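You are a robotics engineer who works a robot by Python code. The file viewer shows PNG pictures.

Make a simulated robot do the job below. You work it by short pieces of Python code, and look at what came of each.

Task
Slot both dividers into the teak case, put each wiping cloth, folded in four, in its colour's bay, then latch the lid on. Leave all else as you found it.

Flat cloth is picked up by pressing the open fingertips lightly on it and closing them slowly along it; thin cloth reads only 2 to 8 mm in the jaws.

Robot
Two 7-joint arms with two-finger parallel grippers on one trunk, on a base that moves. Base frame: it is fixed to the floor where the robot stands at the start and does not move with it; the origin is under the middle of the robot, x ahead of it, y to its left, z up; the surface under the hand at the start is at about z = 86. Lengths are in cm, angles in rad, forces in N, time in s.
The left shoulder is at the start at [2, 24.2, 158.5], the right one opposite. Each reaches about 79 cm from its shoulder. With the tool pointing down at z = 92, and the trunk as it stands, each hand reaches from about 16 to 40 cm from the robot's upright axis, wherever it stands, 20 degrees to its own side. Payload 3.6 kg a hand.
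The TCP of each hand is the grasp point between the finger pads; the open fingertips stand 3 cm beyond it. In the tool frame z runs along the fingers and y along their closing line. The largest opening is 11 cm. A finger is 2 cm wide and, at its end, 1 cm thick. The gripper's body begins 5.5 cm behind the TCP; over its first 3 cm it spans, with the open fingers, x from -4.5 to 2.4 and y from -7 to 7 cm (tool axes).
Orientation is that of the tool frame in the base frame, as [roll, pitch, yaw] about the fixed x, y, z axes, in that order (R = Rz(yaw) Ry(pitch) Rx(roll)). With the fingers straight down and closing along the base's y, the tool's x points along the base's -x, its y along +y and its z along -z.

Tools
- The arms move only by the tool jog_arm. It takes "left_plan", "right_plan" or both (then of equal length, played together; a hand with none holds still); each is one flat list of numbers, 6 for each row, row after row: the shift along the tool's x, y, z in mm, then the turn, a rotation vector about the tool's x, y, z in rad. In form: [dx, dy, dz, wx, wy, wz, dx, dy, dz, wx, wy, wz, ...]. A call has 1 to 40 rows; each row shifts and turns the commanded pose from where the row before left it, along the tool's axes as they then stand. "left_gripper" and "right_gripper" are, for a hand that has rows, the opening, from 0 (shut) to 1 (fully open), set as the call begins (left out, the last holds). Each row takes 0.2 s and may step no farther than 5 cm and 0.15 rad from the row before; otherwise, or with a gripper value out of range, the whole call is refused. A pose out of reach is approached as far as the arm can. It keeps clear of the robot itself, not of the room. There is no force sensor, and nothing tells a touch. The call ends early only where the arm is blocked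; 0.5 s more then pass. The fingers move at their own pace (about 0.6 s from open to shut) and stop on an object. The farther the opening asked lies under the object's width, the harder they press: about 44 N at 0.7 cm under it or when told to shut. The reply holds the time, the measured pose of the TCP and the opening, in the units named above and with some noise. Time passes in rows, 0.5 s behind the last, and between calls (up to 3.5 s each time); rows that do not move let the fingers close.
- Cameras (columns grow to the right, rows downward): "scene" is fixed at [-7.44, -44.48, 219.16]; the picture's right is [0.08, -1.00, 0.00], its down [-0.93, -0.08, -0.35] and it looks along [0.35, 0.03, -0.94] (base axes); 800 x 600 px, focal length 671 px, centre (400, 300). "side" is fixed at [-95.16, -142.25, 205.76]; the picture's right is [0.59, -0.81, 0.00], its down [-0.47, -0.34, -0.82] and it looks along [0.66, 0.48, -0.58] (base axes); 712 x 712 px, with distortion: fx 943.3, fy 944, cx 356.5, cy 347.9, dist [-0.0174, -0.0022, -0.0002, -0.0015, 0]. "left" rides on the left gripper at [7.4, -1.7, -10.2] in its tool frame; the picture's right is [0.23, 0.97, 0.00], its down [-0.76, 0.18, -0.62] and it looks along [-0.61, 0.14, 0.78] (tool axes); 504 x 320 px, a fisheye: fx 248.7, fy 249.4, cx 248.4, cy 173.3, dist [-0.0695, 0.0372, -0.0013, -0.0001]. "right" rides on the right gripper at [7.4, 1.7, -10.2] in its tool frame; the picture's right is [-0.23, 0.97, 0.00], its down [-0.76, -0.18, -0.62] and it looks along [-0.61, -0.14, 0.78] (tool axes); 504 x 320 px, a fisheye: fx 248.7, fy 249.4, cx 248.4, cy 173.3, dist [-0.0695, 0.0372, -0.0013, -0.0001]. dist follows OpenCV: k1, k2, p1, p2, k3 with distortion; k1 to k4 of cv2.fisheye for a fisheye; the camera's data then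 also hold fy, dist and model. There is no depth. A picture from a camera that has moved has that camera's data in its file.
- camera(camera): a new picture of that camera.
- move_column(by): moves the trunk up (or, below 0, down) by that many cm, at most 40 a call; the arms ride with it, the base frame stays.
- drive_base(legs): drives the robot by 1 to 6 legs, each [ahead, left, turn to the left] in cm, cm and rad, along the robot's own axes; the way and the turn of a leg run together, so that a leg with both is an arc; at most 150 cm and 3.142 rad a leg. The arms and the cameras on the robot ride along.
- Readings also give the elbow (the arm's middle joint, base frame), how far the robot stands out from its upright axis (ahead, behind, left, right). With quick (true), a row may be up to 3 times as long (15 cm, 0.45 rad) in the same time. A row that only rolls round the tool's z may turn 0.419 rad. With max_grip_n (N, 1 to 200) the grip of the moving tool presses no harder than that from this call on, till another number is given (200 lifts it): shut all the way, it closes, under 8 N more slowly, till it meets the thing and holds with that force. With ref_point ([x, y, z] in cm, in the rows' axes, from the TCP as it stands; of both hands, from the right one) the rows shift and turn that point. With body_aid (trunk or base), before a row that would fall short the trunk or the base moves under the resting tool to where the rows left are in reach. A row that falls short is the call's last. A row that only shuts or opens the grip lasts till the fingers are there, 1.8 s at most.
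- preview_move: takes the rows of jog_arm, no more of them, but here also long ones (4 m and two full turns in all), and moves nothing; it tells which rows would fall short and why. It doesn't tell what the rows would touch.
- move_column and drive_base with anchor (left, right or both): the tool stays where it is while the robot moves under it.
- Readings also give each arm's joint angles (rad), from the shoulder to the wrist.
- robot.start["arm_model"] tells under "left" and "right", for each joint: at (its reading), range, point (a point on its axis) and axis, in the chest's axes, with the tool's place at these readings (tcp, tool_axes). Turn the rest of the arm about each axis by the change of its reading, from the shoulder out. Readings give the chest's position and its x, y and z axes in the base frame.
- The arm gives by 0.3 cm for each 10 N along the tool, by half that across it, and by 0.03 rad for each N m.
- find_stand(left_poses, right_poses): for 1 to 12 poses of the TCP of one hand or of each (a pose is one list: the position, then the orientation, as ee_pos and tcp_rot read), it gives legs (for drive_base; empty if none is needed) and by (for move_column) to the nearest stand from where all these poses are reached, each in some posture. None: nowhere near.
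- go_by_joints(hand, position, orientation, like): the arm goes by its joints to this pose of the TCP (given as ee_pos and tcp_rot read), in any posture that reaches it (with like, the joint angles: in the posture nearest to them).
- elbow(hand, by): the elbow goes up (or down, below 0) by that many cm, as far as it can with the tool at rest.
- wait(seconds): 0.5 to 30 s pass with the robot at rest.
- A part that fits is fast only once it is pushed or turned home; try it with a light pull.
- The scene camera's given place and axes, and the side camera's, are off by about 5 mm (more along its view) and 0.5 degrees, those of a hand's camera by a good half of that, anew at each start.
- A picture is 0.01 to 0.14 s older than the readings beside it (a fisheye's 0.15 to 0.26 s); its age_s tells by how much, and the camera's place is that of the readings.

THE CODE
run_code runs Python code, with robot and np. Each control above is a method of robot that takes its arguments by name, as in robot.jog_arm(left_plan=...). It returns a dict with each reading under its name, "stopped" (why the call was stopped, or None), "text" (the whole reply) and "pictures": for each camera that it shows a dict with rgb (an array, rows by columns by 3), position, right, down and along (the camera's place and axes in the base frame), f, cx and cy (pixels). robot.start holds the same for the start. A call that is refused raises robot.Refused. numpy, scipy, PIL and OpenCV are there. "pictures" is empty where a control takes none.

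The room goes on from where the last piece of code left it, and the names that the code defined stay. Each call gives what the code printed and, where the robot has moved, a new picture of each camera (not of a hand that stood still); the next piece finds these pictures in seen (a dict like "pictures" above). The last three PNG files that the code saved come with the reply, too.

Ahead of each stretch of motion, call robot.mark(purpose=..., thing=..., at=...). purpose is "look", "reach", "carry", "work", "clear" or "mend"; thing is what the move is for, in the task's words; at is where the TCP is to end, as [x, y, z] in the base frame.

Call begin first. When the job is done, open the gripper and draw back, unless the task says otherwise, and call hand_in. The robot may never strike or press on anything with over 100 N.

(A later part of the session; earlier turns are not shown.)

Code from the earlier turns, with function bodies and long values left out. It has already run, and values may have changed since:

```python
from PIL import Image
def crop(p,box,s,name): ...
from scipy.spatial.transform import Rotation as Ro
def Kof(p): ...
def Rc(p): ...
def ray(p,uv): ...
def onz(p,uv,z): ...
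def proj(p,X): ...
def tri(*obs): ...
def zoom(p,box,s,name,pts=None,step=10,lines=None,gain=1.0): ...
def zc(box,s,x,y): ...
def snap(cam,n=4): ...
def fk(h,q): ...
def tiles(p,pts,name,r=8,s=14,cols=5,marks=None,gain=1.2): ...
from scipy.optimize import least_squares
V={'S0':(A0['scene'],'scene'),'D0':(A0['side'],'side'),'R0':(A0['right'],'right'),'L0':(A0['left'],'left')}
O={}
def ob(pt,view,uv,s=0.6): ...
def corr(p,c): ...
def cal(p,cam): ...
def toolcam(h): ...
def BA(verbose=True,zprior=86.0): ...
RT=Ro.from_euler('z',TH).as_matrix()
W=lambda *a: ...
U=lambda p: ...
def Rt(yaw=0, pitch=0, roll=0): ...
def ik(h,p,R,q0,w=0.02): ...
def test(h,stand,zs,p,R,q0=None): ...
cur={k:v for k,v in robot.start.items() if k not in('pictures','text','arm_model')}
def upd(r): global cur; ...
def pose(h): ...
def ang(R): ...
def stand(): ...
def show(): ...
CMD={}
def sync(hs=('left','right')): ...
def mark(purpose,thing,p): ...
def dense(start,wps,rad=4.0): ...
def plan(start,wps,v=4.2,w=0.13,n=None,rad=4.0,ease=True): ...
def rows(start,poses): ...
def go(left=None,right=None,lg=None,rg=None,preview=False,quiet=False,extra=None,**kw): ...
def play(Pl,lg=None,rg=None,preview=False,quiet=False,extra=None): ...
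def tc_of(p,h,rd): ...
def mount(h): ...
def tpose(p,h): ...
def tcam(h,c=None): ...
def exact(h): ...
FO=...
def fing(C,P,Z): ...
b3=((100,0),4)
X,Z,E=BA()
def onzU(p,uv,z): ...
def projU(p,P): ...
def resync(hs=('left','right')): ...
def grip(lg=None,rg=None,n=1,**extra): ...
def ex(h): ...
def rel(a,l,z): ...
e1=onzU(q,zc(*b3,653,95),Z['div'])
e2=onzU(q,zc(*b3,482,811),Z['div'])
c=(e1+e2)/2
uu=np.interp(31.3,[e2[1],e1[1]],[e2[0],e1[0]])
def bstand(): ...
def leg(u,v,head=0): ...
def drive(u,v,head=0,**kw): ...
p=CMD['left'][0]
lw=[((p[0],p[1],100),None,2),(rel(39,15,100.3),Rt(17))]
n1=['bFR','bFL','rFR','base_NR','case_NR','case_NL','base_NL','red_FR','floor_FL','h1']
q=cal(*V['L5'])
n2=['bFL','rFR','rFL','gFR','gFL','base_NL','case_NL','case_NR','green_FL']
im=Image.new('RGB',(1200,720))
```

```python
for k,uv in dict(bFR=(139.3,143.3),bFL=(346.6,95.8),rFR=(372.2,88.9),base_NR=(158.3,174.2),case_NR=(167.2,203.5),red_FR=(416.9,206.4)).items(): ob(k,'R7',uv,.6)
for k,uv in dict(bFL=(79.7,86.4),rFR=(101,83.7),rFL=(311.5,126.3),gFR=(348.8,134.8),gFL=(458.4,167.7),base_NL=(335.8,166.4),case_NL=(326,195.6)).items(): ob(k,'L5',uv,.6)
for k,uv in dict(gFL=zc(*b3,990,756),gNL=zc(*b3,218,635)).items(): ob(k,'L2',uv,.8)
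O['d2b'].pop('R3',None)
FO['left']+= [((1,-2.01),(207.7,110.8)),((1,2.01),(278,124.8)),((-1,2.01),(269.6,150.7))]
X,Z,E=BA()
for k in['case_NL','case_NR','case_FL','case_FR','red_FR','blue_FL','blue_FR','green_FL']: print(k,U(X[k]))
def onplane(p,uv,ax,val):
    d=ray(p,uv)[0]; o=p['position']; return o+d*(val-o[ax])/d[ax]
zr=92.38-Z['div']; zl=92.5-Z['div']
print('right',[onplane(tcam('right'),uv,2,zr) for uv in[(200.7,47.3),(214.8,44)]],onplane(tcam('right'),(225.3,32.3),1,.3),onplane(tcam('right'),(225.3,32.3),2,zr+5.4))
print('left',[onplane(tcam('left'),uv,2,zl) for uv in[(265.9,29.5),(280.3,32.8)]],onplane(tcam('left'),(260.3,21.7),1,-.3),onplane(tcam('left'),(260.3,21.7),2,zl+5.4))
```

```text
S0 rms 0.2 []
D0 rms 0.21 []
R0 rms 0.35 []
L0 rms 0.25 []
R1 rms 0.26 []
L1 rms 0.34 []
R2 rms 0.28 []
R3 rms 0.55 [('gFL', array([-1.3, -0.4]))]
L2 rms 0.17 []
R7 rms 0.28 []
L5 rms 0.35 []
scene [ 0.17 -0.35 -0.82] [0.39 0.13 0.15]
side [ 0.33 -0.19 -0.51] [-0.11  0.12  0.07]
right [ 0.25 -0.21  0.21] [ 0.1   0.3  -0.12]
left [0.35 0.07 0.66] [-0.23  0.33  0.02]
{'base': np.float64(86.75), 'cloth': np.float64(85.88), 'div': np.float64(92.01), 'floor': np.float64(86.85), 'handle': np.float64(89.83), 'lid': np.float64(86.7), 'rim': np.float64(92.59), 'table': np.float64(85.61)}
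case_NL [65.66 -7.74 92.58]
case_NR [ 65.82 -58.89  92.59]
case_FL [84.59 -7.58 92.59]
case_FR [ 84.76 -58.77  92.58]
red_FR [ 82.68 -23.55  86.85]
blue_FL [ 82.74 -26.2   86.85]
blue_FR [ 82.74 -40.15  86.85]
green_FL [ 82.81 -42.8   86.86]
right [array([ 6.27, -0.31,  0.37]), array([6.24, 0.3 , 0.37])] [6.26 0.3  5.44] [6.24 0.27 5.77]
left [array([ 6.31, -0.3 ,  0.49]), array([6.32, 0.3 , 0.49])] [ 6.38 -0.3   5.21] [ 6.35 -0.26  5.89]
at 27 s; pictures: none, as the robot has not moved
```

```python
mark('carry','divider',(73.15,-24.9,92.8))
lw=[((73.15,-24.9,99.3),Rt(0.15))]
go(left=lw+[((73.15,-24.9,92),None)],preview=True)
go(left=lw,v=3.5); ex('left')
V['L6']=(snap('left'),'left'); V['R8']=(snap('right'),'right'); V['S3']=(snap('scene'),'scene'); V['D3']=(snap('side'),'side')
zoom(V['L6'][0],(220,0,320,80),12,'a.png',gain=1.5)
zoom(V['L6'][0],(0,0,504,240),2.5,'b.png',gain=1.5,step=20)
```

```text
7 rows: every row is in reach
left at [ 73.17 -24.67  99.39] [ 0.44 -0.11 -0.09] err [0.02 0.23 0.09] w 0.51
left exact [ 73.12 -24.85  99.35] [ 0.45 -0.08  0.  ] vs cmd [-0.03  0.05  0.05]
at 28 s; pictures: scene, left, side, a.png, b.png
```

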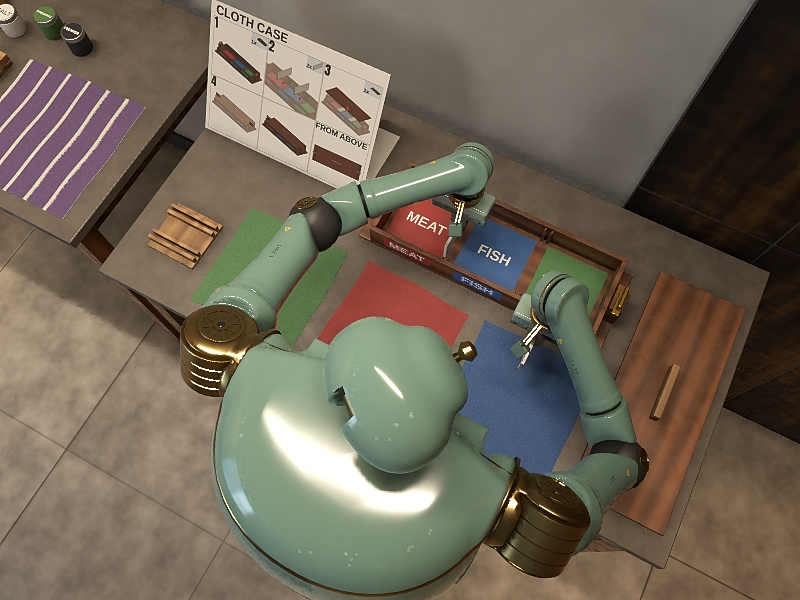

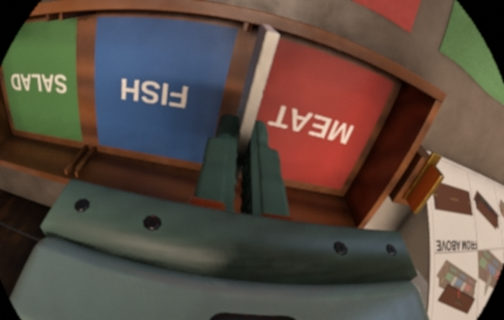

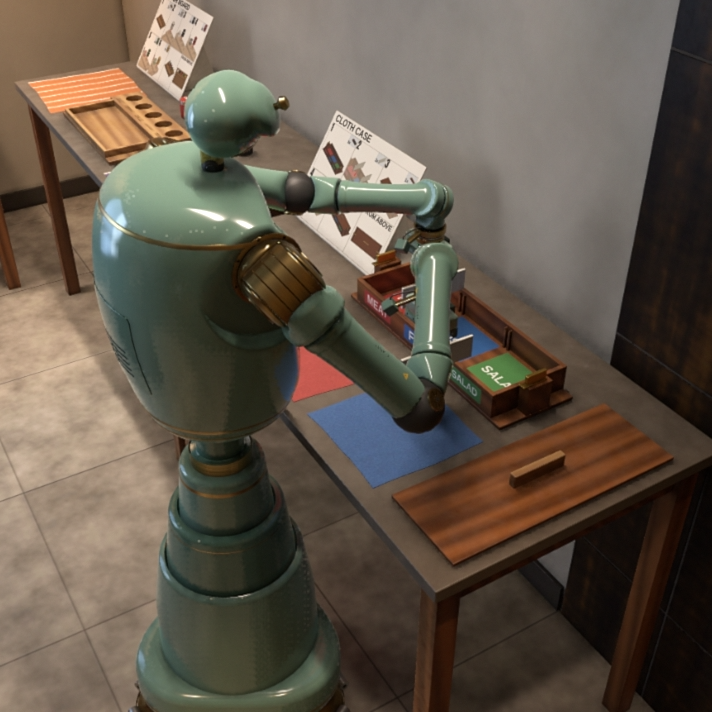

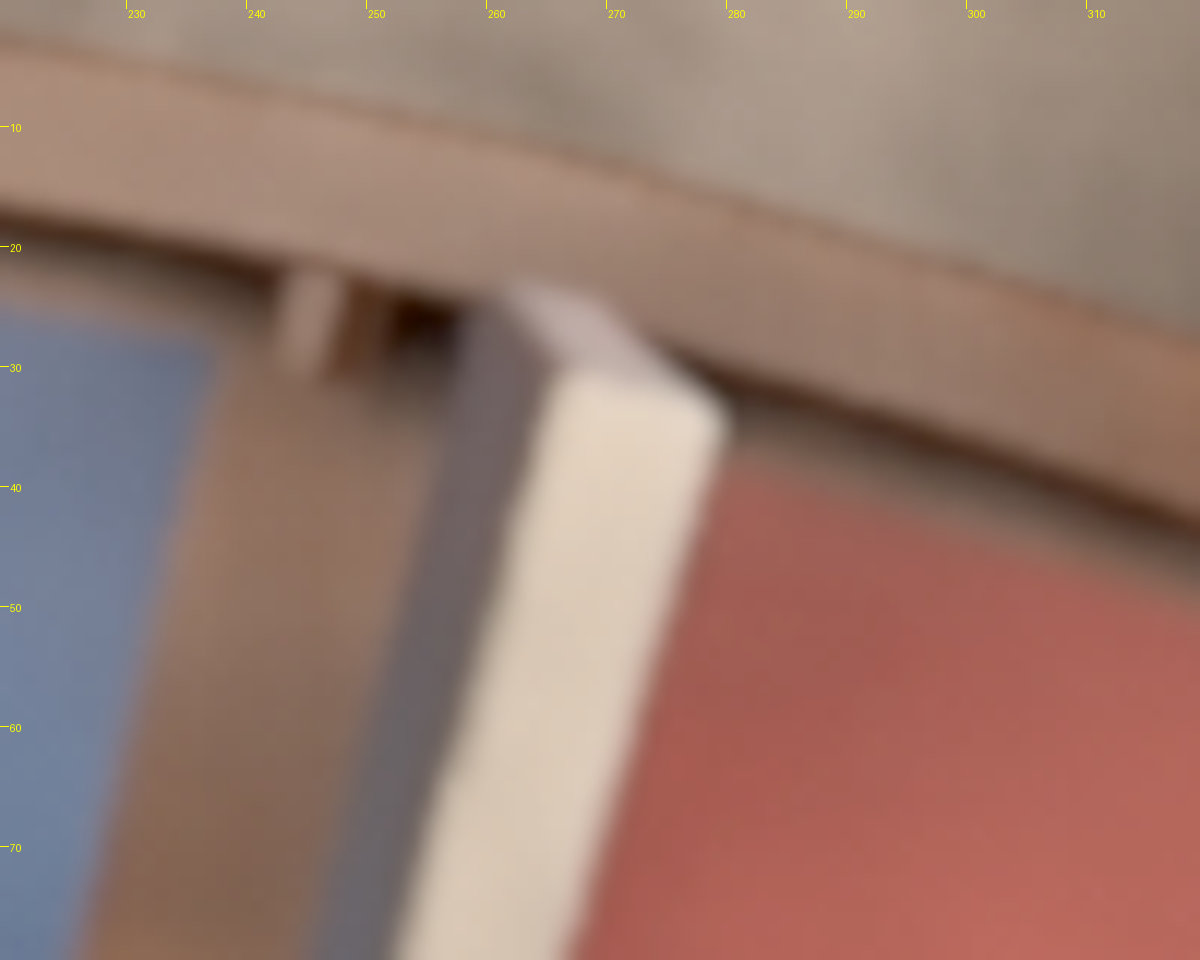

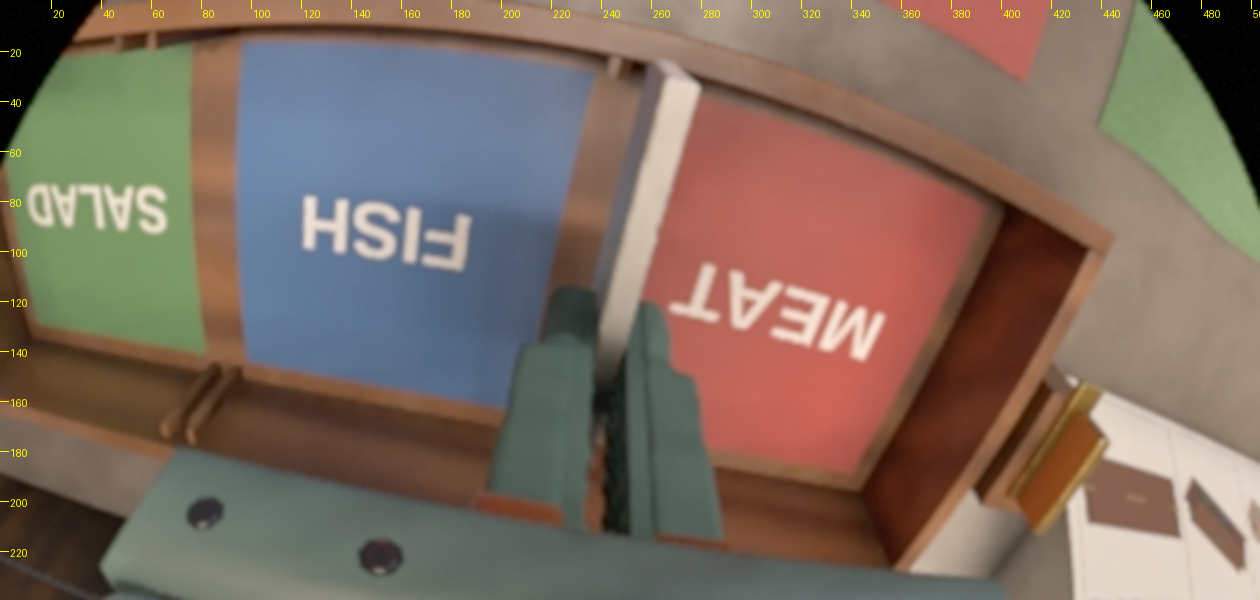

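```python
from scipy.ndimage import map_coordinates, gaussian_filter
def edgepts(q,A,B,n=25,rng=3.0,sign=0,minc=1.0):
    im=gaussian_filter(q['rgb'].astype(float),(.5,.5,0)); A=np.array(A,float);B=np.array(B,float); out=[]
    for t in np.linspace(0,1,n):
        P=A+(B-A)*t; c=projU(q,P); d=projU(q,P+(B-A)*.01)-c; d/=np.linalg.norm(d); nr=np.array([-d[1],d[0]])
        if not(2<c[0]<im.shape[1]-3 and 2<c[1]<im.shape[0]-3): continue
        s=np.arange(-rng-1,rng+1.01,.25); pr=0
        for o in(-1.5,0,1.5):
            xy=c+s[:,None]*nr+o*d; pr=pr+np.stack([map_coordinates(im[...,k],[xy[:,1],xy[:,0]],order=3,mode='nearest',prefilter=False) for k in range(3)],1)/3
        g=np.gradient(pr,.25,axis=0); g=np.linalg.norm(g,axis=1) if sign==0 else np.maximum(sign*g.sum(1),0)
        g[:4]=0;g[-4:]=0; i=g.argmax()
        if g[i]<minc or i in(4,len(s)-5): continue
        w=np.maximum(g-.6*g[i],0); w[np.abs(s-s[i])>1.5]=0
        out.append(c+nr*(w@s/w.sum()))
    return np.array(out)
def edge(q,A,B,name='',**k):
    e=edgepts(q,A,B,**k)
    if len(e)<4: print(name,'none'); return None
    P=onzU(q,e,A[2]); ax=0 if abs(A[0]-B[0])<abs(A[1]-B[1]) else 1; o=1-ax
    m=(A[o]+B[o])/2; keep=np.ones(len(P),bool)
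    for it in range(3):
        c=np.polyfit(P[keep,o]-m,P[keep,ax],1); rs=P[:,ax]-np.polyval(c,P[:,o]-m); keep=np.abs(rs)<max(2.2*rs[keep].std(),.01)
    print(f"{name:12s} {'uv'[ax]}={c[1]:.2f} at {'uv'[o]}={m:.1f} yaw={np.degrees(c[0])*(1 if ax else -1):.2f} sd={rs[keep].std():.3f} n={keep.sum()}"); return c[1]
q=cal(*V['L6']); zf=86.85; zr=92.59
edge(q,(66.7,-40,zr),(66.7,-27,zr),'near in R'); edge(q,(66.7,-22,zr),(66.7,-10,zr),'near in L')
edge(q,(65.75,-34,zr),(65.75,-10,zr),'near out')
edge(q,(68.5,-26.2,zf),(77,-26.2,zf),'blue L'); edge(q,(68.5,-40.15,zf),(82,-40.15,zf),'blue R'); edge(q,(68.5,-42.8,zf),(82,-42.8,zf),'green L'); edge(q,(68.5,-9.6,zf),(82,-9.6,zf),'red L')
edge(q,(67.7,-39,zf),(67.7,-27,zf),'blue near',rng=2);edge(q,(67.7,-22,zf),(67.7,-11,zf),'red near',rng=2)
edge(q,(82.7,-39,zf),(82.7,-29,zf),'blue far',rng=2);edge(q,(82.7,-17,zf),(82.7,-11,zf),'red far',rng=2)
edge(q,(83.7,-39,zf),(83.7,-29,zf),'floor far',rng=2);edge(q,(83.7,-17,zf),(83.7,-11,zf),'floor far',rng=2)
edge(q,(67,-8.6,zr),(83,-8.6,zr),'left in'); 
print('rib',[onzU(q,zc((220,0),12,*uv),92.0) for uv in[(290,268),(347,275),(272,372),(325,380)]])
p,R=tpose(V['L6'][0],'left'); print('div near bottom',p+R@[6.35,0,5.9],'far',p+R@[6.35-16.75,0,5.9])
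im=Image.new('RGB',(1260,800)); im.paste(zoom(q,(50,130,110,190),10,None,gain=1.7),(0,0)); im.paste(zoom(V['D3'][0],(430,250,490,330),10,None,gain=1.5),(610,0)); im.save('a.png')
```

```text
near in R none
near in L none
near out none
blue L       v=-26.42 at u=72.8 yaw=0.00 sd=0.003 n=17
blue R none
green L      v=-43.14 at u=75.2 yaw=-0.26 sd=0.004 n=24
red L        v=-9.74 at u=75.2 yaw=0.46 sd=0.008 n=23
blue near    u=67.80 at v=-33.0 yaw=0.37 sd=0.013 n=20
red near     u=67.78 at v=-16.5 yaw=-0.49 sd=0.024 n=20
blue far none
red far none
floor far none
floor far none
left in      v=-8.75 at u=75.0 yaw=0.75 sd=0.008 n=25
rib [array([ 67.11, -26.13,  92.  ]), array([ 67.07, -25.82,  92.  ]), array([ 67.74, -26.08,  92.  ]), array([ 67.72, -25.78,  92.  ])]
div near bottom [ 66.77 -24.9   93.46] far [ 83.51 -24.77  93.44]
at 28 s; pictures: a.png
```

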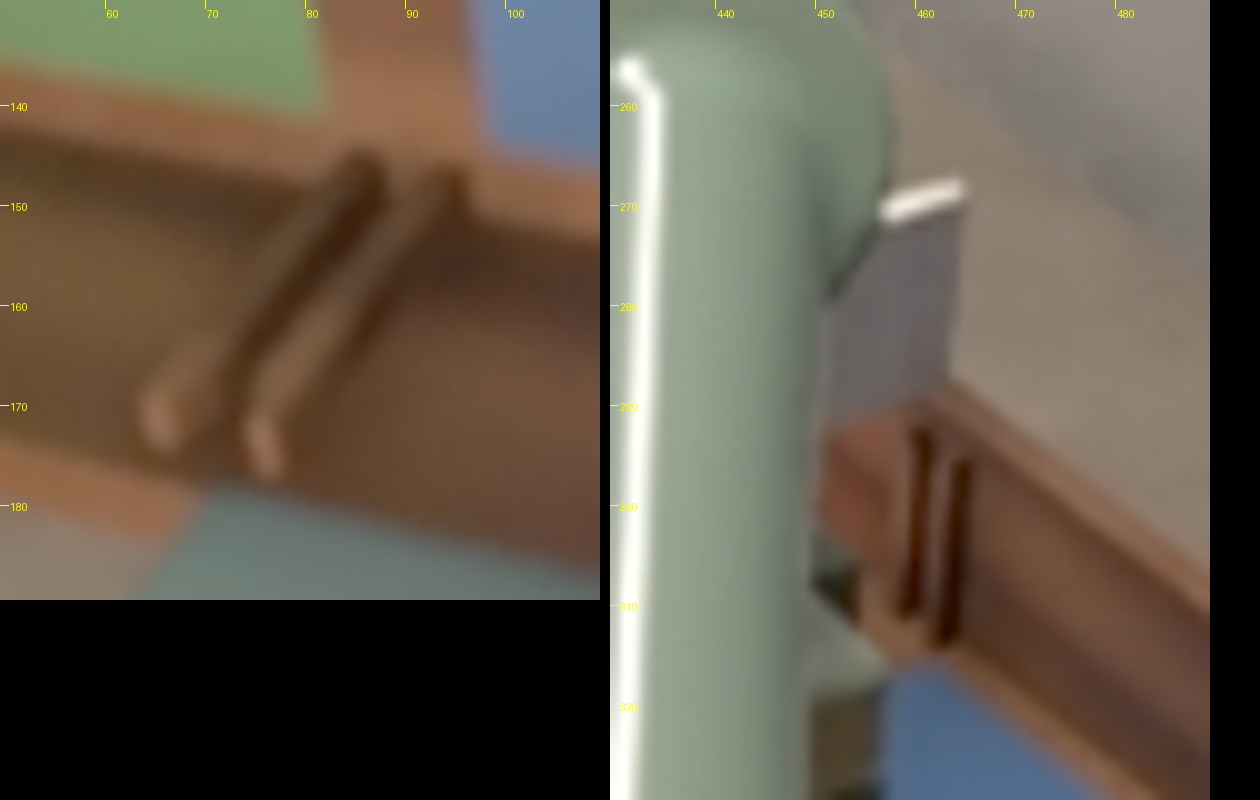

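```python
CP=dict(u=75.45,v=-33.5,yaw=0.1,a=9.45,b=25.55,t=.9,zr=92.59,zf=86.85,lu=7.5,lv=6.98,pit=16.62)
def cedges(c):
    a,b,t,zr,zf,lu,lv,pit=[c[k] for k in('a','b','t','zr','zf','lu','lv','pit')]; E={}
    E['nin']=((-a+t,-b+t,zr),(-a+t,b-t,zr)); E['nout']=((-a,-b,zr),(-a,b,zr)); E['fin']=((a-t,-b+t,zr),(a-t,b-t,zr)); E['fout']=((a,-b,zr),(a,b,zr))
    E['lin']=((-a+t,b-t,zr),(a-t,b-t,zr)); E['lout']=((-a,b,zr),(a,b,zr)); E['rin']=((-a+t,-b+t,zr),(a-t,-b+t,zr)); E['rout']=((-a,-b,zr),(a,-b,zr))
    E['ffloor']=((a-t,-b+t,zf),(a-t,b-t,zf)); E['lfloor']=((-a+t,b-t,zf),(a-t,b-t,zf)); E['rfloor']=((-a+t,-b+t,zf),(a-t,-b+t,zf))
    for n,o in(('r',pit),('b',0),('g',-pit)):
        E[n+'N']=((-lu,o-lv,zf),(-lu,o+lv,zf)); E[n+'F']=((lu,o-lv,zf),(lu,o+lv,zf)); E[n+'L']=((-lu,o+lv,zf),(lu,o+lv,zf)); E[n+'R']=((-lu,o-lv,zf),(lu,o-lv,zf))
    R=Ro.from_euler('z',c['yaw'],degrees=True).as_matrix()
    return {k:np.array(v)@R.T+[c['u'],c['v'],0] for k,v in E.items()}
def drawcase(q,c,box,s,name,gain=1.5,more=[]):
    L=[projU(q,np.linspace(a,b,30)) for a,b in list(cedges(c).values())+more]; return zoom(q,box,s,name,lines=L,gain=gain,step=20)
def collect(q,c,sel,rng=3.5):
    E=cedges(c); out=[]
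    for k,t0,t1 in sel:
        A,B=E[k]; e=edgepts(q,A+(B-A)*t0,A+(B-A)*t1,n=max(5,int(np.linalg.norm(B-A)*(t1-t0)*1.2)),rng=rng,minc=.6)
        if len(e): out.append((k,e))
    return out
def eres(q,c,data):
    E=cedges(c); out=[]; o=U(q['position'])
    for k,e in data:
        A,B=E[k]; n=np.cross(A-o,B-o); n/=np.linalg.norm(n); out.append((ray(q,e)@RT)@n*q['f'])
    return out
def fitcase(q,c,sel,free,it=3,rng=3.5):
    c=dict(c)
    for i in range(it):
        data=collect(q,c,sel,rng); x0=np.array([c[k] for k in free]); c0=dict(c)
        f=lambda x:np.r_[np.concatenate(eres(q,{**c,**dict(zip(free,x))},data)),(x-x0)*1.]
        s=least_squares(f,x0,loss='cauchy',f_scale=.4); c.update(zip(free,s.x))
    print({k:round(float(v),2) for k,v in c.items()}); print([(k,len(e),round(float(np.median(r)),1)) for (k,e),r in zip(data,eres(q,c,data))]); return c,data
selL6=[('nin',.37,.62),('nin',.72,.97),('nout',.5,.97),('lin',.05,.95),('lout',.03,.28),('ffloor',.03,.3),('ffloor',.38,.58),('ffloor',.83,.97),('fin',.03,.28),('fout',.03,.28),('lfloor',.05,.95),
 ('rN',.1,.9),('rF',.5,.95),('rL',.05,.95),('bN',.05,.95),('bF',.05,.75),('bL',.03,.6),('bR',.05,.95),('gF',.05,.95),('gL',.05,.95),('gR',.6,.95)]
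q=cal(*V['L6'])
cL,dL6=fitcase(q,CP,selL6,['u','v','yaw','a','b','t','zr','zf','lu','lv','pit'][:3]+['t','lu','lv','a','b','zf'])
drawcase(q,cL,(0,0,504,240),2.5,'a.png')
```

```text
{'u': 75.66, 'v': -33.49, 'yaw': 0.24, 'a': 9.58, 'b': 25.69, 't': 0.97, 'zr': 92.59, 'zf': 86.95, 'lu': 7.81, 'lv': 7.05, 'pit': 16.62}
[('nin', 14, 0.1), ('nin', 14, -0.0), ('nout', 22, 0.2), ('lin', 18, -0.2), ('lout', 5, 0.0), ('ffloor', 16, 0.2), ('ffloor', 11, 0.0), ('ffloor', 8, 0.0), ('fin', 12, 0.1), ('fout', 4, 0.4), ('lfloor', 18, 0.1), ('rN', 12, 0.0), ('rF', 4, -1.4), ('rL', 16, -0.1), ('bN', 15, -0.3), ('bF', 11, -1.5), ('bL', 10, 0.0), ('bR', 16, -0.0), ('gF', 15, -1.1), ('gL', 16, 0.2), ('gR', 3, 0.6)]
at 28 s; pictures: a.png
```

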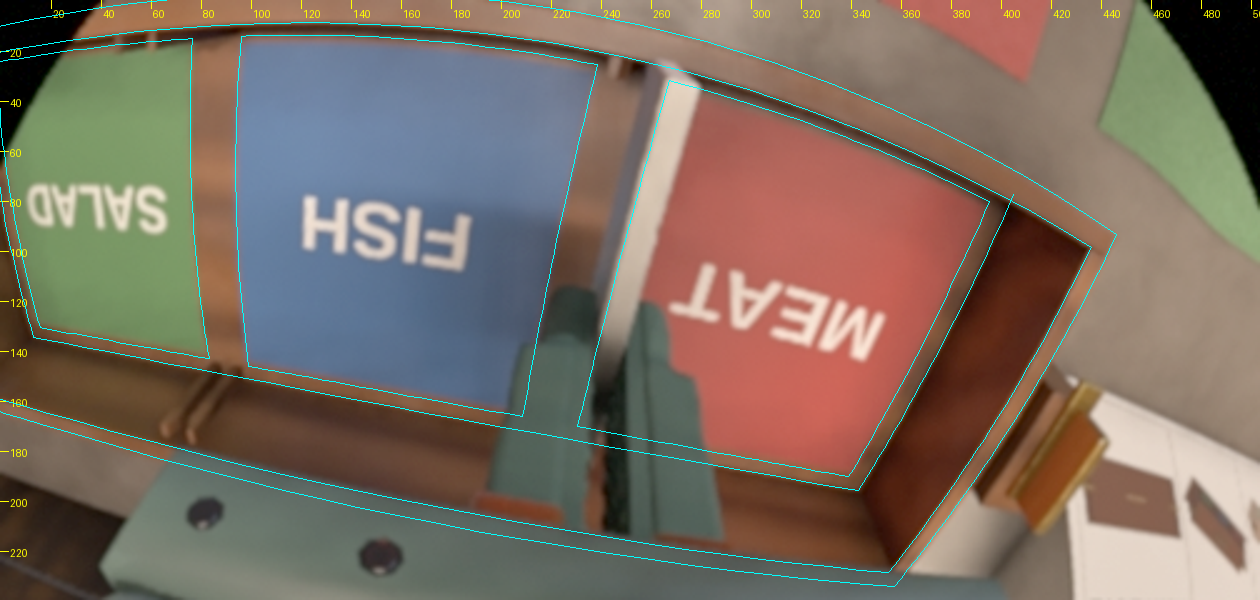

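```python
selS=[(k,.05,.95) for k in('nin','nout','fin','fout','lin','rin','rF','rL','rR','bF','bL','bR','gF','gL','gR')]+[('lout',.03,.15),('rout',.03,.25),('rout',.8,.97)]
c0={**CP,'u':75.2,'v':-33.25}
qS=cal(*V['S0']); cS,dS=fitcase(qS,c0,selS,['u','v','yaw','a','b','t','lu','lv','pit'],rng=1.8)
def divbox(p,R,x0,z0,L=16.75,H=5.4):
    c=[p+R@[x,y,z] for x in(x0,x0-L) for y in(-.3,.3) for z in(z0,z0+H)]
    return [(c[i],c[j]) for i,j in[(0,1),(2,3),(4,5),(6,7),(0,2),(1,3),(4,6),(5,7),(0,4),(1,5),(2,6),(3,7)]]
p,R=tpose(V['L6'][0],'left'); db=divbox(p,R,6.32,.49)
im=Image.new('RGB',(1300,840)); im.paste(drawcase(cal(*V['D3']),cS,(440,255,490,325),12,None,more=db),(0,0)); im.paste(drawcase(cal(*V['S3']),cS,(425,205,480,275),12,None,more=db),(620,0)); im.save('a.png')
im=Image.new('RGB',(1300,840)); im.paste(zoom(cal(*V['D3']),(440,255,490,325),12,None,gain=1.5),(0,0)); im.paste(zoom(cal(*V['S3']),(425,205,480,275),12,None,gain=1.5),(620,0)); im.save('b.png')
for a,b in(('d1a','d1b'),('d2a','d2b')):
    A,B=U(X[a]),U(X[b]); im_=qS['rgb'].astype(float).mean(2)
    ts=np.linspace(-1.5,np.linalg.norm(B-A)+1.5,400); d=(B-A)/np.linalg.norm(B-A); uv=projU(qS,A+ts[:,None]*d); pr=map_coordinates(im_,[uv[:,1],uv[:,0]],order=1)
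    hi=np.median(pr); l=(hi+pr[:10].mean())/2; r_=(hi+pr[-10:].mean())/2
    print('divider length',ts[np.where(pr>r_)[0][-1]]-ts[np.where(pr>l)[0][0]])
```

```text
{'u': 75.23, 'v': -33.21, 'yaw': 0.14, 'a': 9.51, 'b': 25.66, 't': 1.0, 'zr': 92.59, 'zf': 86.85, 'lu': 7.53, 'lv': 7.02, 'pit': 16.63}
[('nin', 53, 0.0), ('nout', 55, -0.0), ('fin', 53, -0.0), ('fout', 54, 0.1), ('lin', 18, -0.0), ('rin', 18, 0.1), ('rF', 15, -0.0), ('rL', 16, 0.0), ('rR', 16, 0.0), ('bF', 15, -0.0), ('bL', 16, -0.0), ('bR', 16, 0.0), ('gF', 15, 0.0), ('gL', 16, 0.0), ('gR', 16, 0.0), ('lout', 5, 0.4), ('rout', 5, -0.2), ('rout', 5, -0.3)]
divider length 16.806988100265336
divider length 16.795578179398067
at 28 s; pictures: a.png, b.png
```

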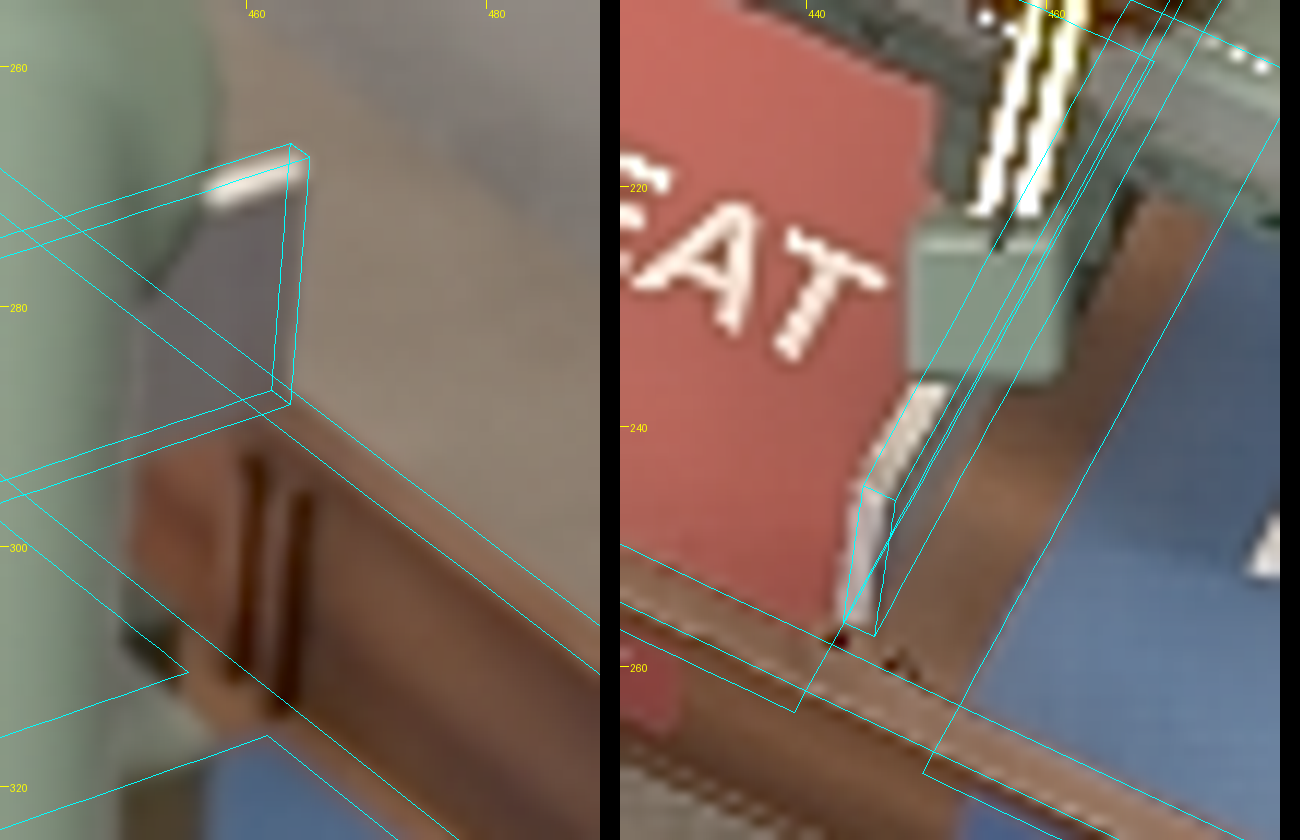

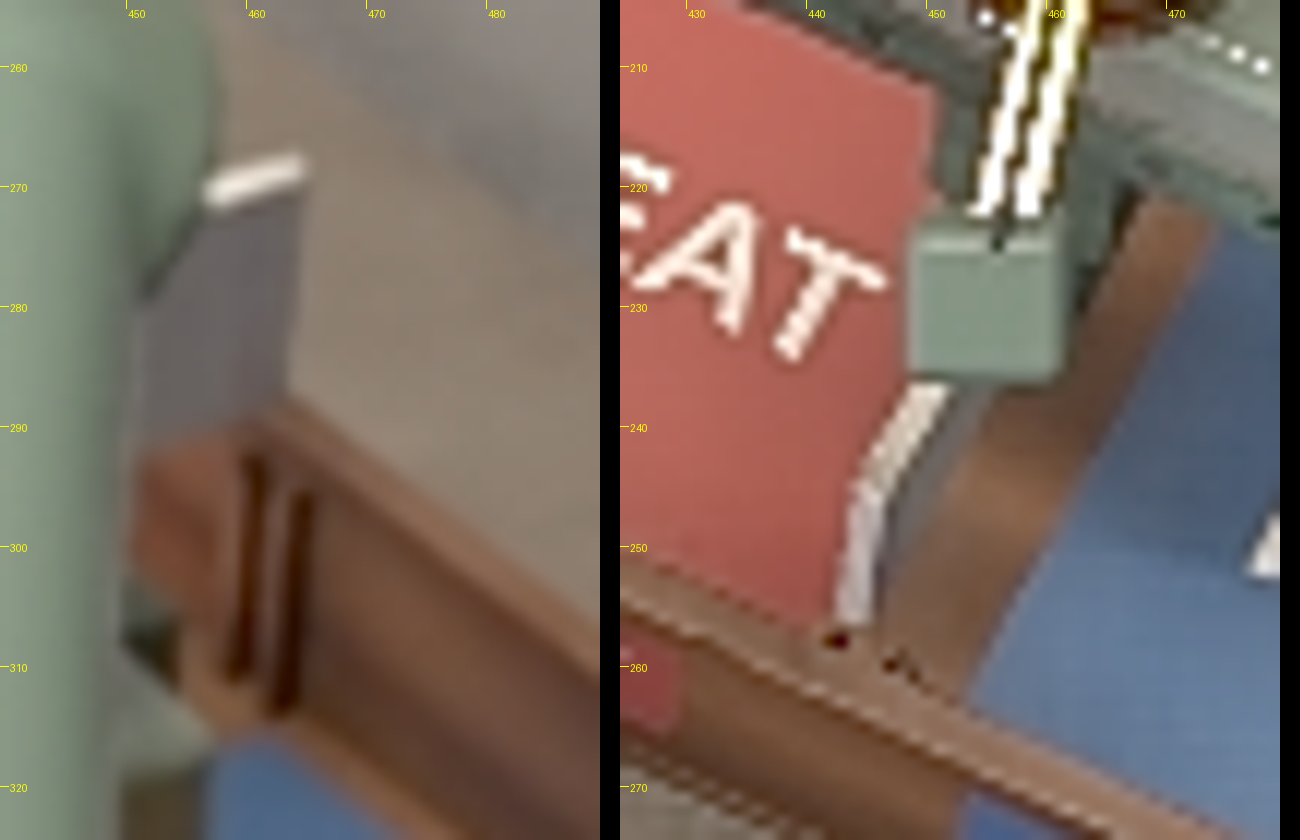

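```python
CASE={**cS,'a':9.5,'b':25.65,'t':1.0}
def locate(p,h,sel,c=None,c0=np.zeros(6),it=3,rng=3.5,tilt=.004,verbose=True):
    # true tool pose (table frame) from the case edges
    c=c or CASE; x=np.array(c0,float); tp,tR=tpose(p,h); T=tcam(h)
    def camof(x):
        R=Ro.from_rotvec(x[3:]).as_matrix()@tR; P=tp+x[:3]; q=dict(p)
        q['position']=W(P+R@T['position'])
        for k in('right','down','along'): q[k]=W(R@T[k])
        return q,P,R
    for i in range(it):
        data=collect(camof(x)[0],c,sel,rng if i==0 else 2.2)
        f=lambda y:np.r_[np.concatenate(eres(camof(y)[0],c,data))/.5,y[:3]/.5,y[3:]/tilt]
        x=least_squares(f,x,loss='cauchy',f_scale=1,x_scale=[.1,.1,.1,.002,.002,.002]).x
    q,P,R=camof(x)
    if verbose: print('off',x[:3],np.degrees(x[3:]),'true',P,ang(R)); print([(k,len(e),round(float(np.median(r)),1)) for (k,e),r in zip(data,eres(q,c,data))])
    return q,P,R,x
selL6=[s for s in selL6 if s[0] not in('rN','bN')]
q,P,R,x=locate(V['L6'][0],'left',selL6,c0=[-.35,.28,0,0,0,0])
def incase(p,c=None):
    c=c or CASE; return Ro.from_euler('z',-c['yaw'],degrees=True).as_matrix()@(np.array(p)-[c['u'],c['v'],0])
print('near bottom',incase(P+R@[6.33,0,5.9]),'far bottom',incase(P+R@[6.33-16.8,0,5.9]),'want',(-8.4,8.4),CASE['pit']/2)
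drawcase(q,CASE,(200,0,330,90),9,'a.png',more=divbox(P,R,6.33,.49,L=16.8))
```

```text
off [-0.22  0.25 -0.09] [ 0.06  0.78 -0.05] true [ 72.9  -24.6   99.26] [ 0.4  -0.85 -0.07]
[('nin', 14, 0.0), ('nin', 14, -0.3), ('nout', 21, 0.2), ('lin', 18, 0.3), ('lout', 5, 0.0), ('ffloor', 15, 0.3), ('ffloor', 11, 0.2), ('ffloor', 8, 0.2), ('fin', 11, -0.1), ('fout', 12, -0.1), ('lfloor', 18, -0.3), ('rF', 7, -0.2), ('rL', 16, -0.0), ('bF', 11, -0.1), ('bL', 10, 0.0), ('bR', 16, 0.1), ('gF', 15, 0.0), ('gL', 16, -0.1), ('gR', 6, 0.1)]
near bottom [-8.73  8.59 93.46] far bottom [ 8.07  8.67 93.21] want (-8.4, 8.4) 8.316284384993597
at 28 s; pictures: a.png
```

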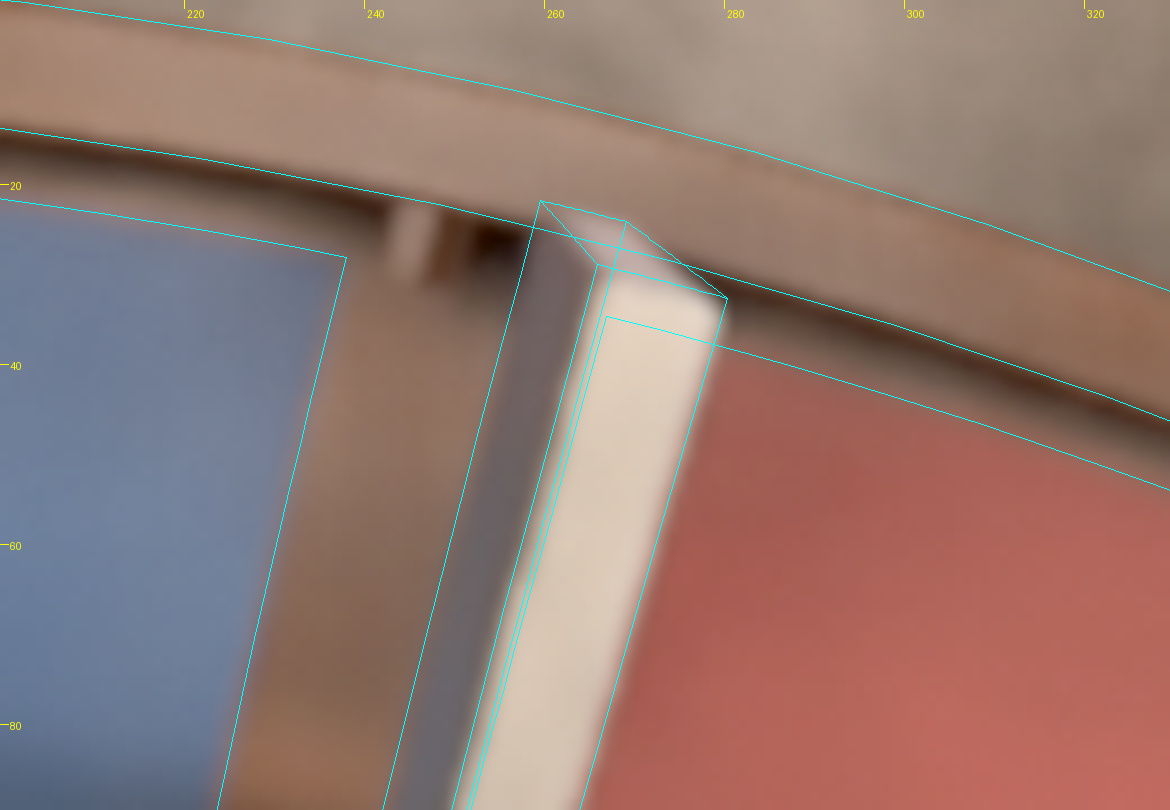

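```python
def nudge(h,dp=(0,0,0),dang=(0,0,0)):
    p,R=CMD[h]; return (p+np.array(dp,float),Rt(*(ang(R)+np.array(dang,float))))
go(left=[nudge('left',(.26,-.31,-.4),(-.26,.7,0))],n=2); ex('left')
V['L7']=(snap('left'),'left')
q,P,R,x=locate(V['L7'][0],'left',selL6,c0=x)
print('near bottom',incase(P+R@[6.33,0,5.9]),'far bottom',incase(P+R@[6.33-16.8,0,5.9]),'want',(-8.4,8.4),CASE['pit']/2)
zoom(q,(220,0,320,60),12,'a.png',gain=1.5)
```

```text
left at [ 73.39 -25.18  98.89] [0.04 0.74 0.03] err [-0.02  0.03 -0.01] w 0.51
left exact [ 73.36 -25.22  98.87] [-0.04  0.77  0.07] vs cmd [-0.05 -0.01 -0.03]
off [-0.36  0.15 -0.04] [ 0.07 -0.78 -0.2 ] true [ 73.   -25.08  98.83] [-0.24  1.54 -0.01]
[('nin', 13, 0.1), ('nin', 9, 0.4), ('nout', 7, -1.8), ('lin', 18, 0.2), ('lout', 5, 0.6), ('ffloor', 11, -0.7), ('ffloor', 8, 0.1), ('lfloor', 18, -0.3), ('rF', 7, -0.4), ('rL', 16, -0.1), ('bF', 4, -0.8), ('bL', 10, -0.0), ('bR', 16, 0.3), ('gL', 16, 0.1), ('gR', 6, 0.7)]
near bottom [-8.39  8.18 92.76] far bottom [ 8.41  8.07 93.21] want (-8.4, 8.4) 8.316284384993597
at 30 s; pictures: scene, left, side, a.png
```

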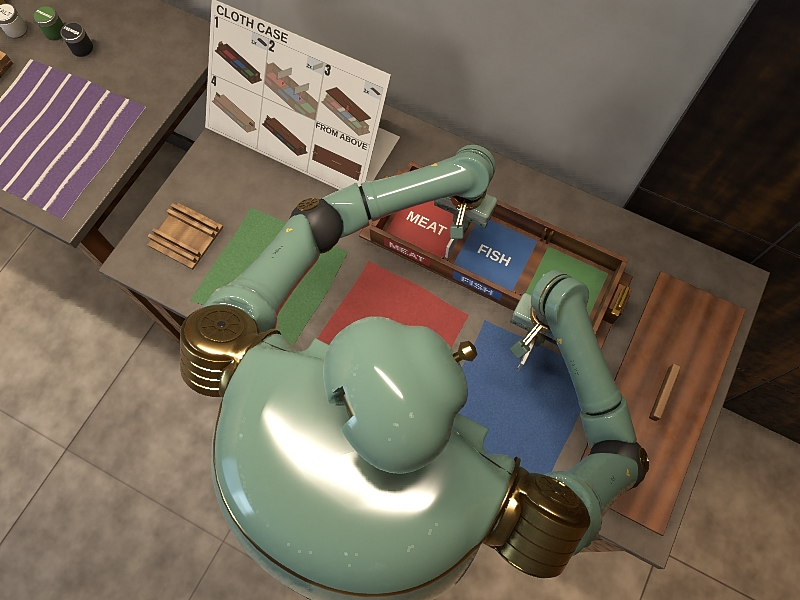

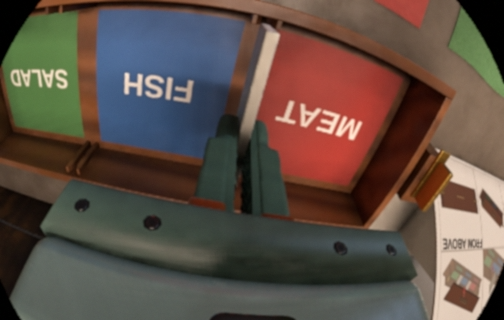

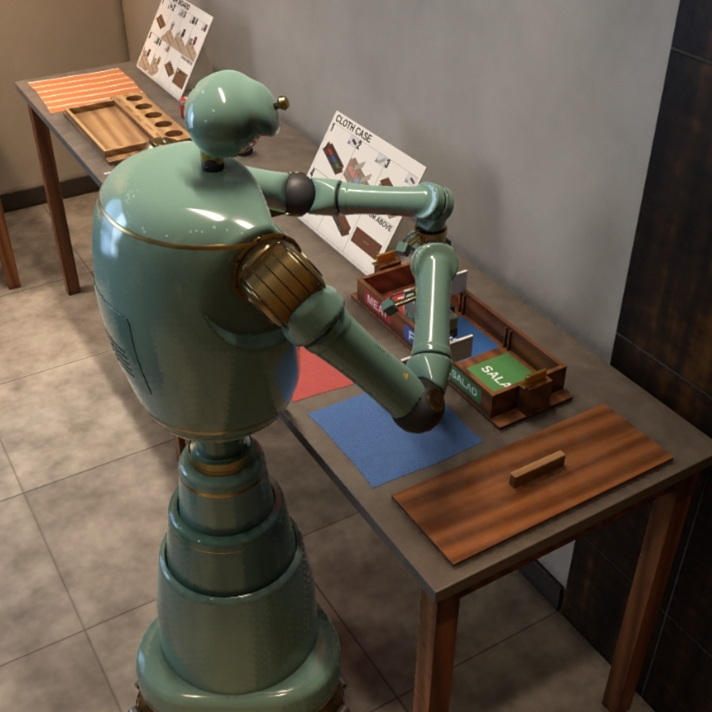

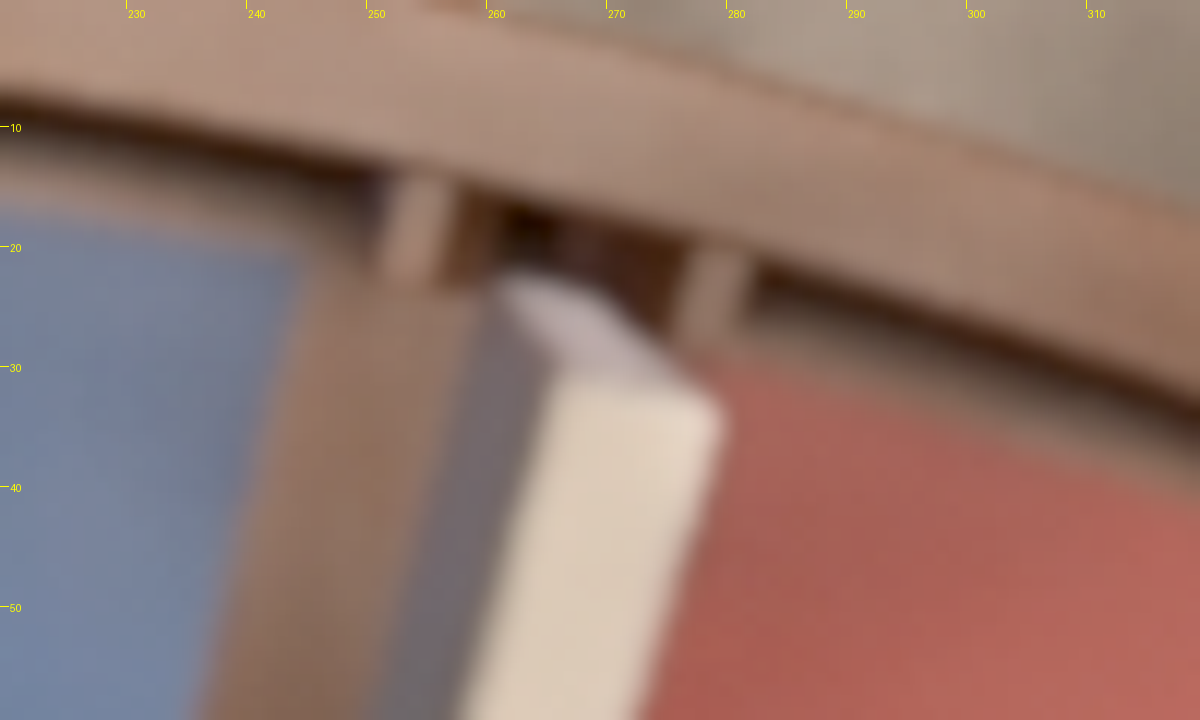

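```python
p_=snap('left'); print(p_['age_s'],V['L7'][0]['age_s'],V['L6'][0]['age_s'],seen['left']['age_s'])
for a in(p_,seen['left']): print(np.abs(a['rgb'].astype(float)-V['L7'][0]['rgb']).mean(), a['position'],V['L7'][0]['position'])
for c0_ in([0,0,0,0,0,0],[-.1,.1,0,0,0,0]):
    q,P,R,x=locate(p_,'left',selL6,c0=c0_,it=5,rng=4.5)
    print('near bottom',incase(P+R@[6.33,0,5.9]),'far bottom',incase(P+R@[6.33-16.8,0,5.9]),'want',(-8.4,8.4),CASE['pit']/2)
drawcase(q,CASE,(0,0,504,240),2.5,'a.png')
zoom(p_,(220,0,320,60),12,'b.png',gain=1.5)
```

```text
0.23 0.23 0.243 0.23
0.46185929232804235 [ 49.7  -50.86 109.01] [ 49.7  -50.86 109.01]
1.7316426917989418 [ 49.7  -50.86 109.01] [ 49.7  -50.86 109.01]
off [ 0.08  0.17 -0.02] [0.02 0.23 0.19] true [ 73.44 -25.06  98.84] [0.15 0.53 0.05]
[('nin', 6, -0.0), ('nin', 14, -0.1), ('nout', 18, 0.1), ('lin', 18, 0.3), ('lout', 5, 0.1), ('ffloor', 15, 0.3), ('ffloor', 11, 0.2), ('ffloor', 8, 0.1), ('fin', 11, -0.1), ('fout', 12, -0.0), ('lfloor', 18, -0.3), ('rF', 7, -0.2), ('rL', 16, -0.1), ('bF', 11, -0.1), ('bL', 10, 0.0), ('bR', 16, 0.1), ('gF', 15, 0.0), ('gL', 16, -0.1), ('gR', 6, 0.1)]
near bottom [-8.05  8.15 92.88] far bottom [ 8.75  8.15 93.04] want (-8.4, 8.4) 8.316284384993597
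off [ 0.08  0.17 -0.02] [0.02 0.23 0.19] true [ 73.44 -25.06  98.84] [0.15 0.53 0.05]
[('nin', 6, -0.0), ('nin', 14, -0.1), ('nout', 18, 0.1), ('lin', 18, 0.3), ('lout', 5, 0.1), ('ffloor', 15, 0.3), ('ffloor', 11, 0.2), ('ffloor', 8, 0.1), ('fin', 11, -0.1), ('fout', 12, -0.0), ('lfloor', 18, -0.3), ('rF', 7, -0.2), ('rL', 16, -0.1), ('bF', 11, -0.1), ('bL', 10, 0.0), ('bR', 16, 0.1), ('gF', 15, 0.0), ('gL', 16, -0.1), ('gR', 6, 0.1)]
near bottom [-8.05  8.15 92.88] far bottom [ 8.75  8.15 93.04] want (-8.4, 8.4) 8.316284384993597
at 30 s; pictures: a.png, b.png
```

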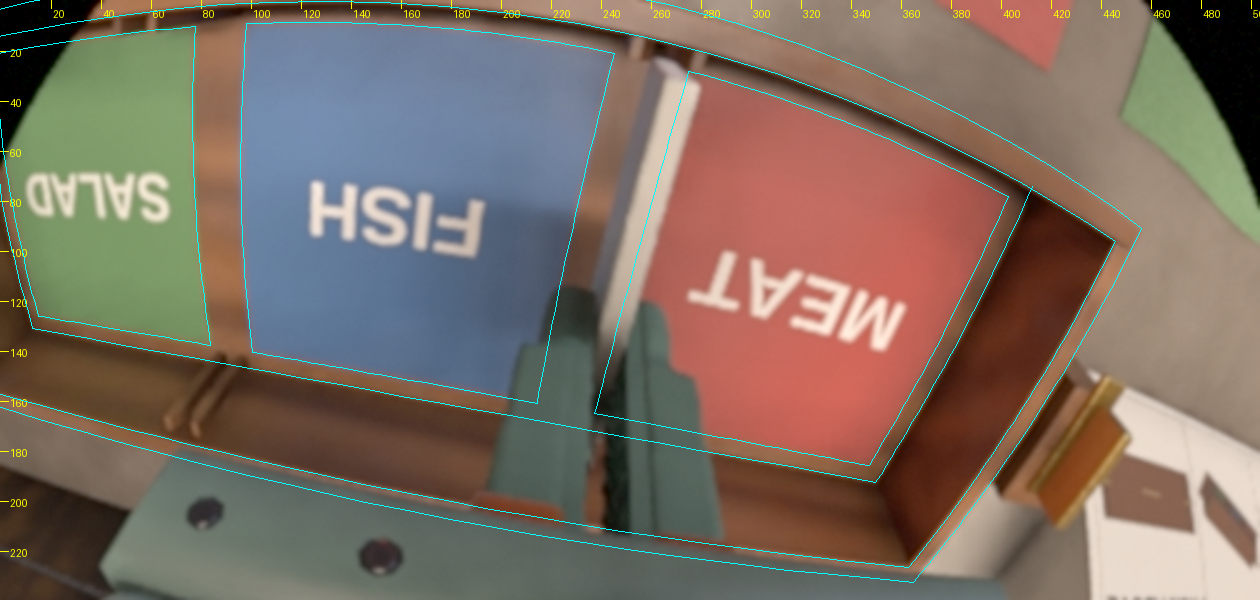

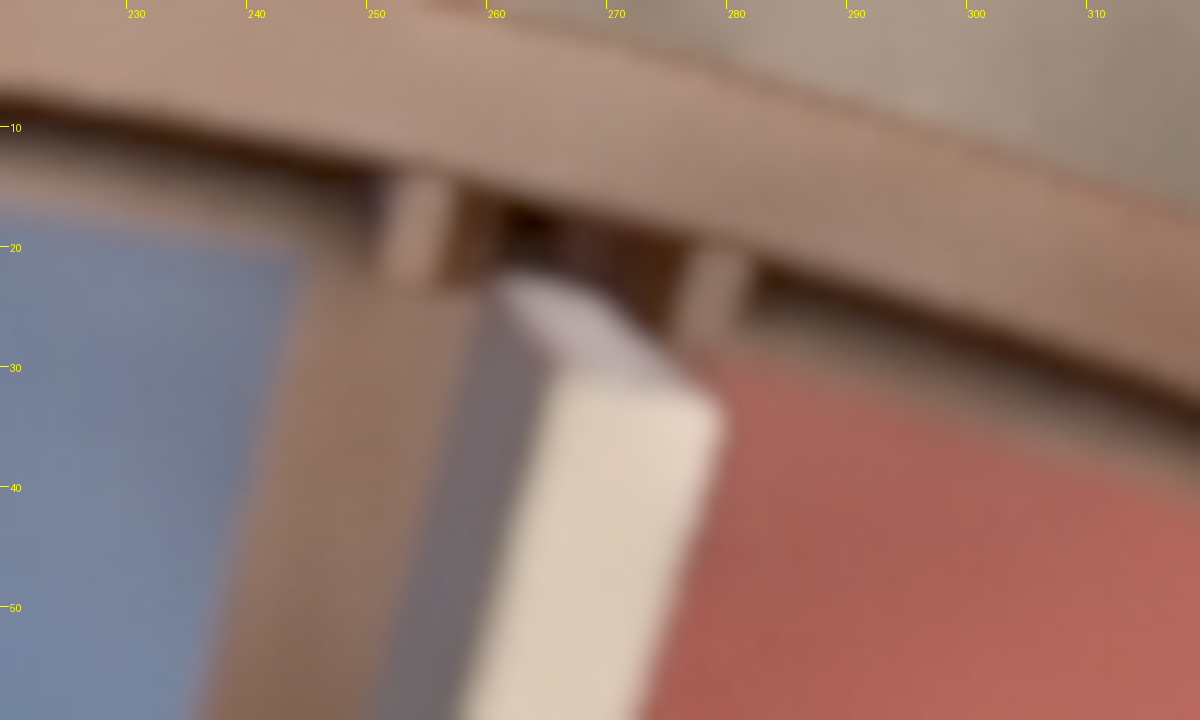

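```python
def hold(h,n=1): return [CMD[h]]*n
def seq(h,*parts):
    # parts: (pose, rows)
    out=[]; s=CMD[h]
    for tgt,n in parts:
        out+=plan(s,[tgt],n=n,ease=False); s=out[-1]
    return out
a=nudge('left',(-.30,.16,0),(0,-.5,0)); b=(a[0]+[0,0,-1.6],a[1])
play({'left':seq('left',(a,1),(a,1),(b,3),(b,2))}); ex('left')
V['L8']=(snap('left'),'left')
sel2=[('nin',.45,.6),('nin',.74,.97),('lin',.05,.95),('lout',.03,.28),('ffloor',.03,.3),('ffloor',.38,.55),('ffloor',.85,.97),('lfloor',.05,.95),('rF',.6,.95),('rL',.05,.95),('bF',.05,.7),('bL',.03,.5),('bR',.05,.95),('gF',.05,.95),('gL',.05,.95)]
q,P,R,x=locate(V['L8'][0],'left',sel2,c0=x,it=4)
print('near bottom',incase(P+R@[6.33,0,5.9]),'far bottom',incase(P+R@[6.33-16.8,0,5.9]))
zoom(q,(220,0,320,60),12,'a.png',gain=1.5)
```

```text
left at [ 73.03 -25.01  97.2 ] [ 0.04  0.17 -0.38] err [-0.08  0.04 -0.1 ] w 0.51
left exact [ 73.08 -25.09  97.24] [-0.04  0.   -0.43] vs cmd [-0.03 -0.04 -0.06]
off [0.07 0.07 0.05] [-0.11  0.16  0.26] true [ 73.15 -25.02  97.3 ] [ 0.22 -0.15 -0.32]
[('nin', 8, -0.0), ('nin', 13, 0.0), ('lin', 18, 0.3), ('lout', 5, -0.1), ('ffloor', 15, 0.2), ('ffloor', 10, 0.2), ('ffloor', 7, 0.2), ('lfloor', 18, -0.2), ('rF', 5, -0.1), ('rL', 16, -0.0), ('bF', 10, -0.2), ('bL', 8, 0.1), ('bR', 16, 0.1), ('gF', 15, -0.0), ('gL', 16, -0.1)]
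near bottom [-8.41  8.22 91.41] far bottom [ 8.39  8.24 91.37]
at 31 s; pictures: scene, left, side, a.png
```

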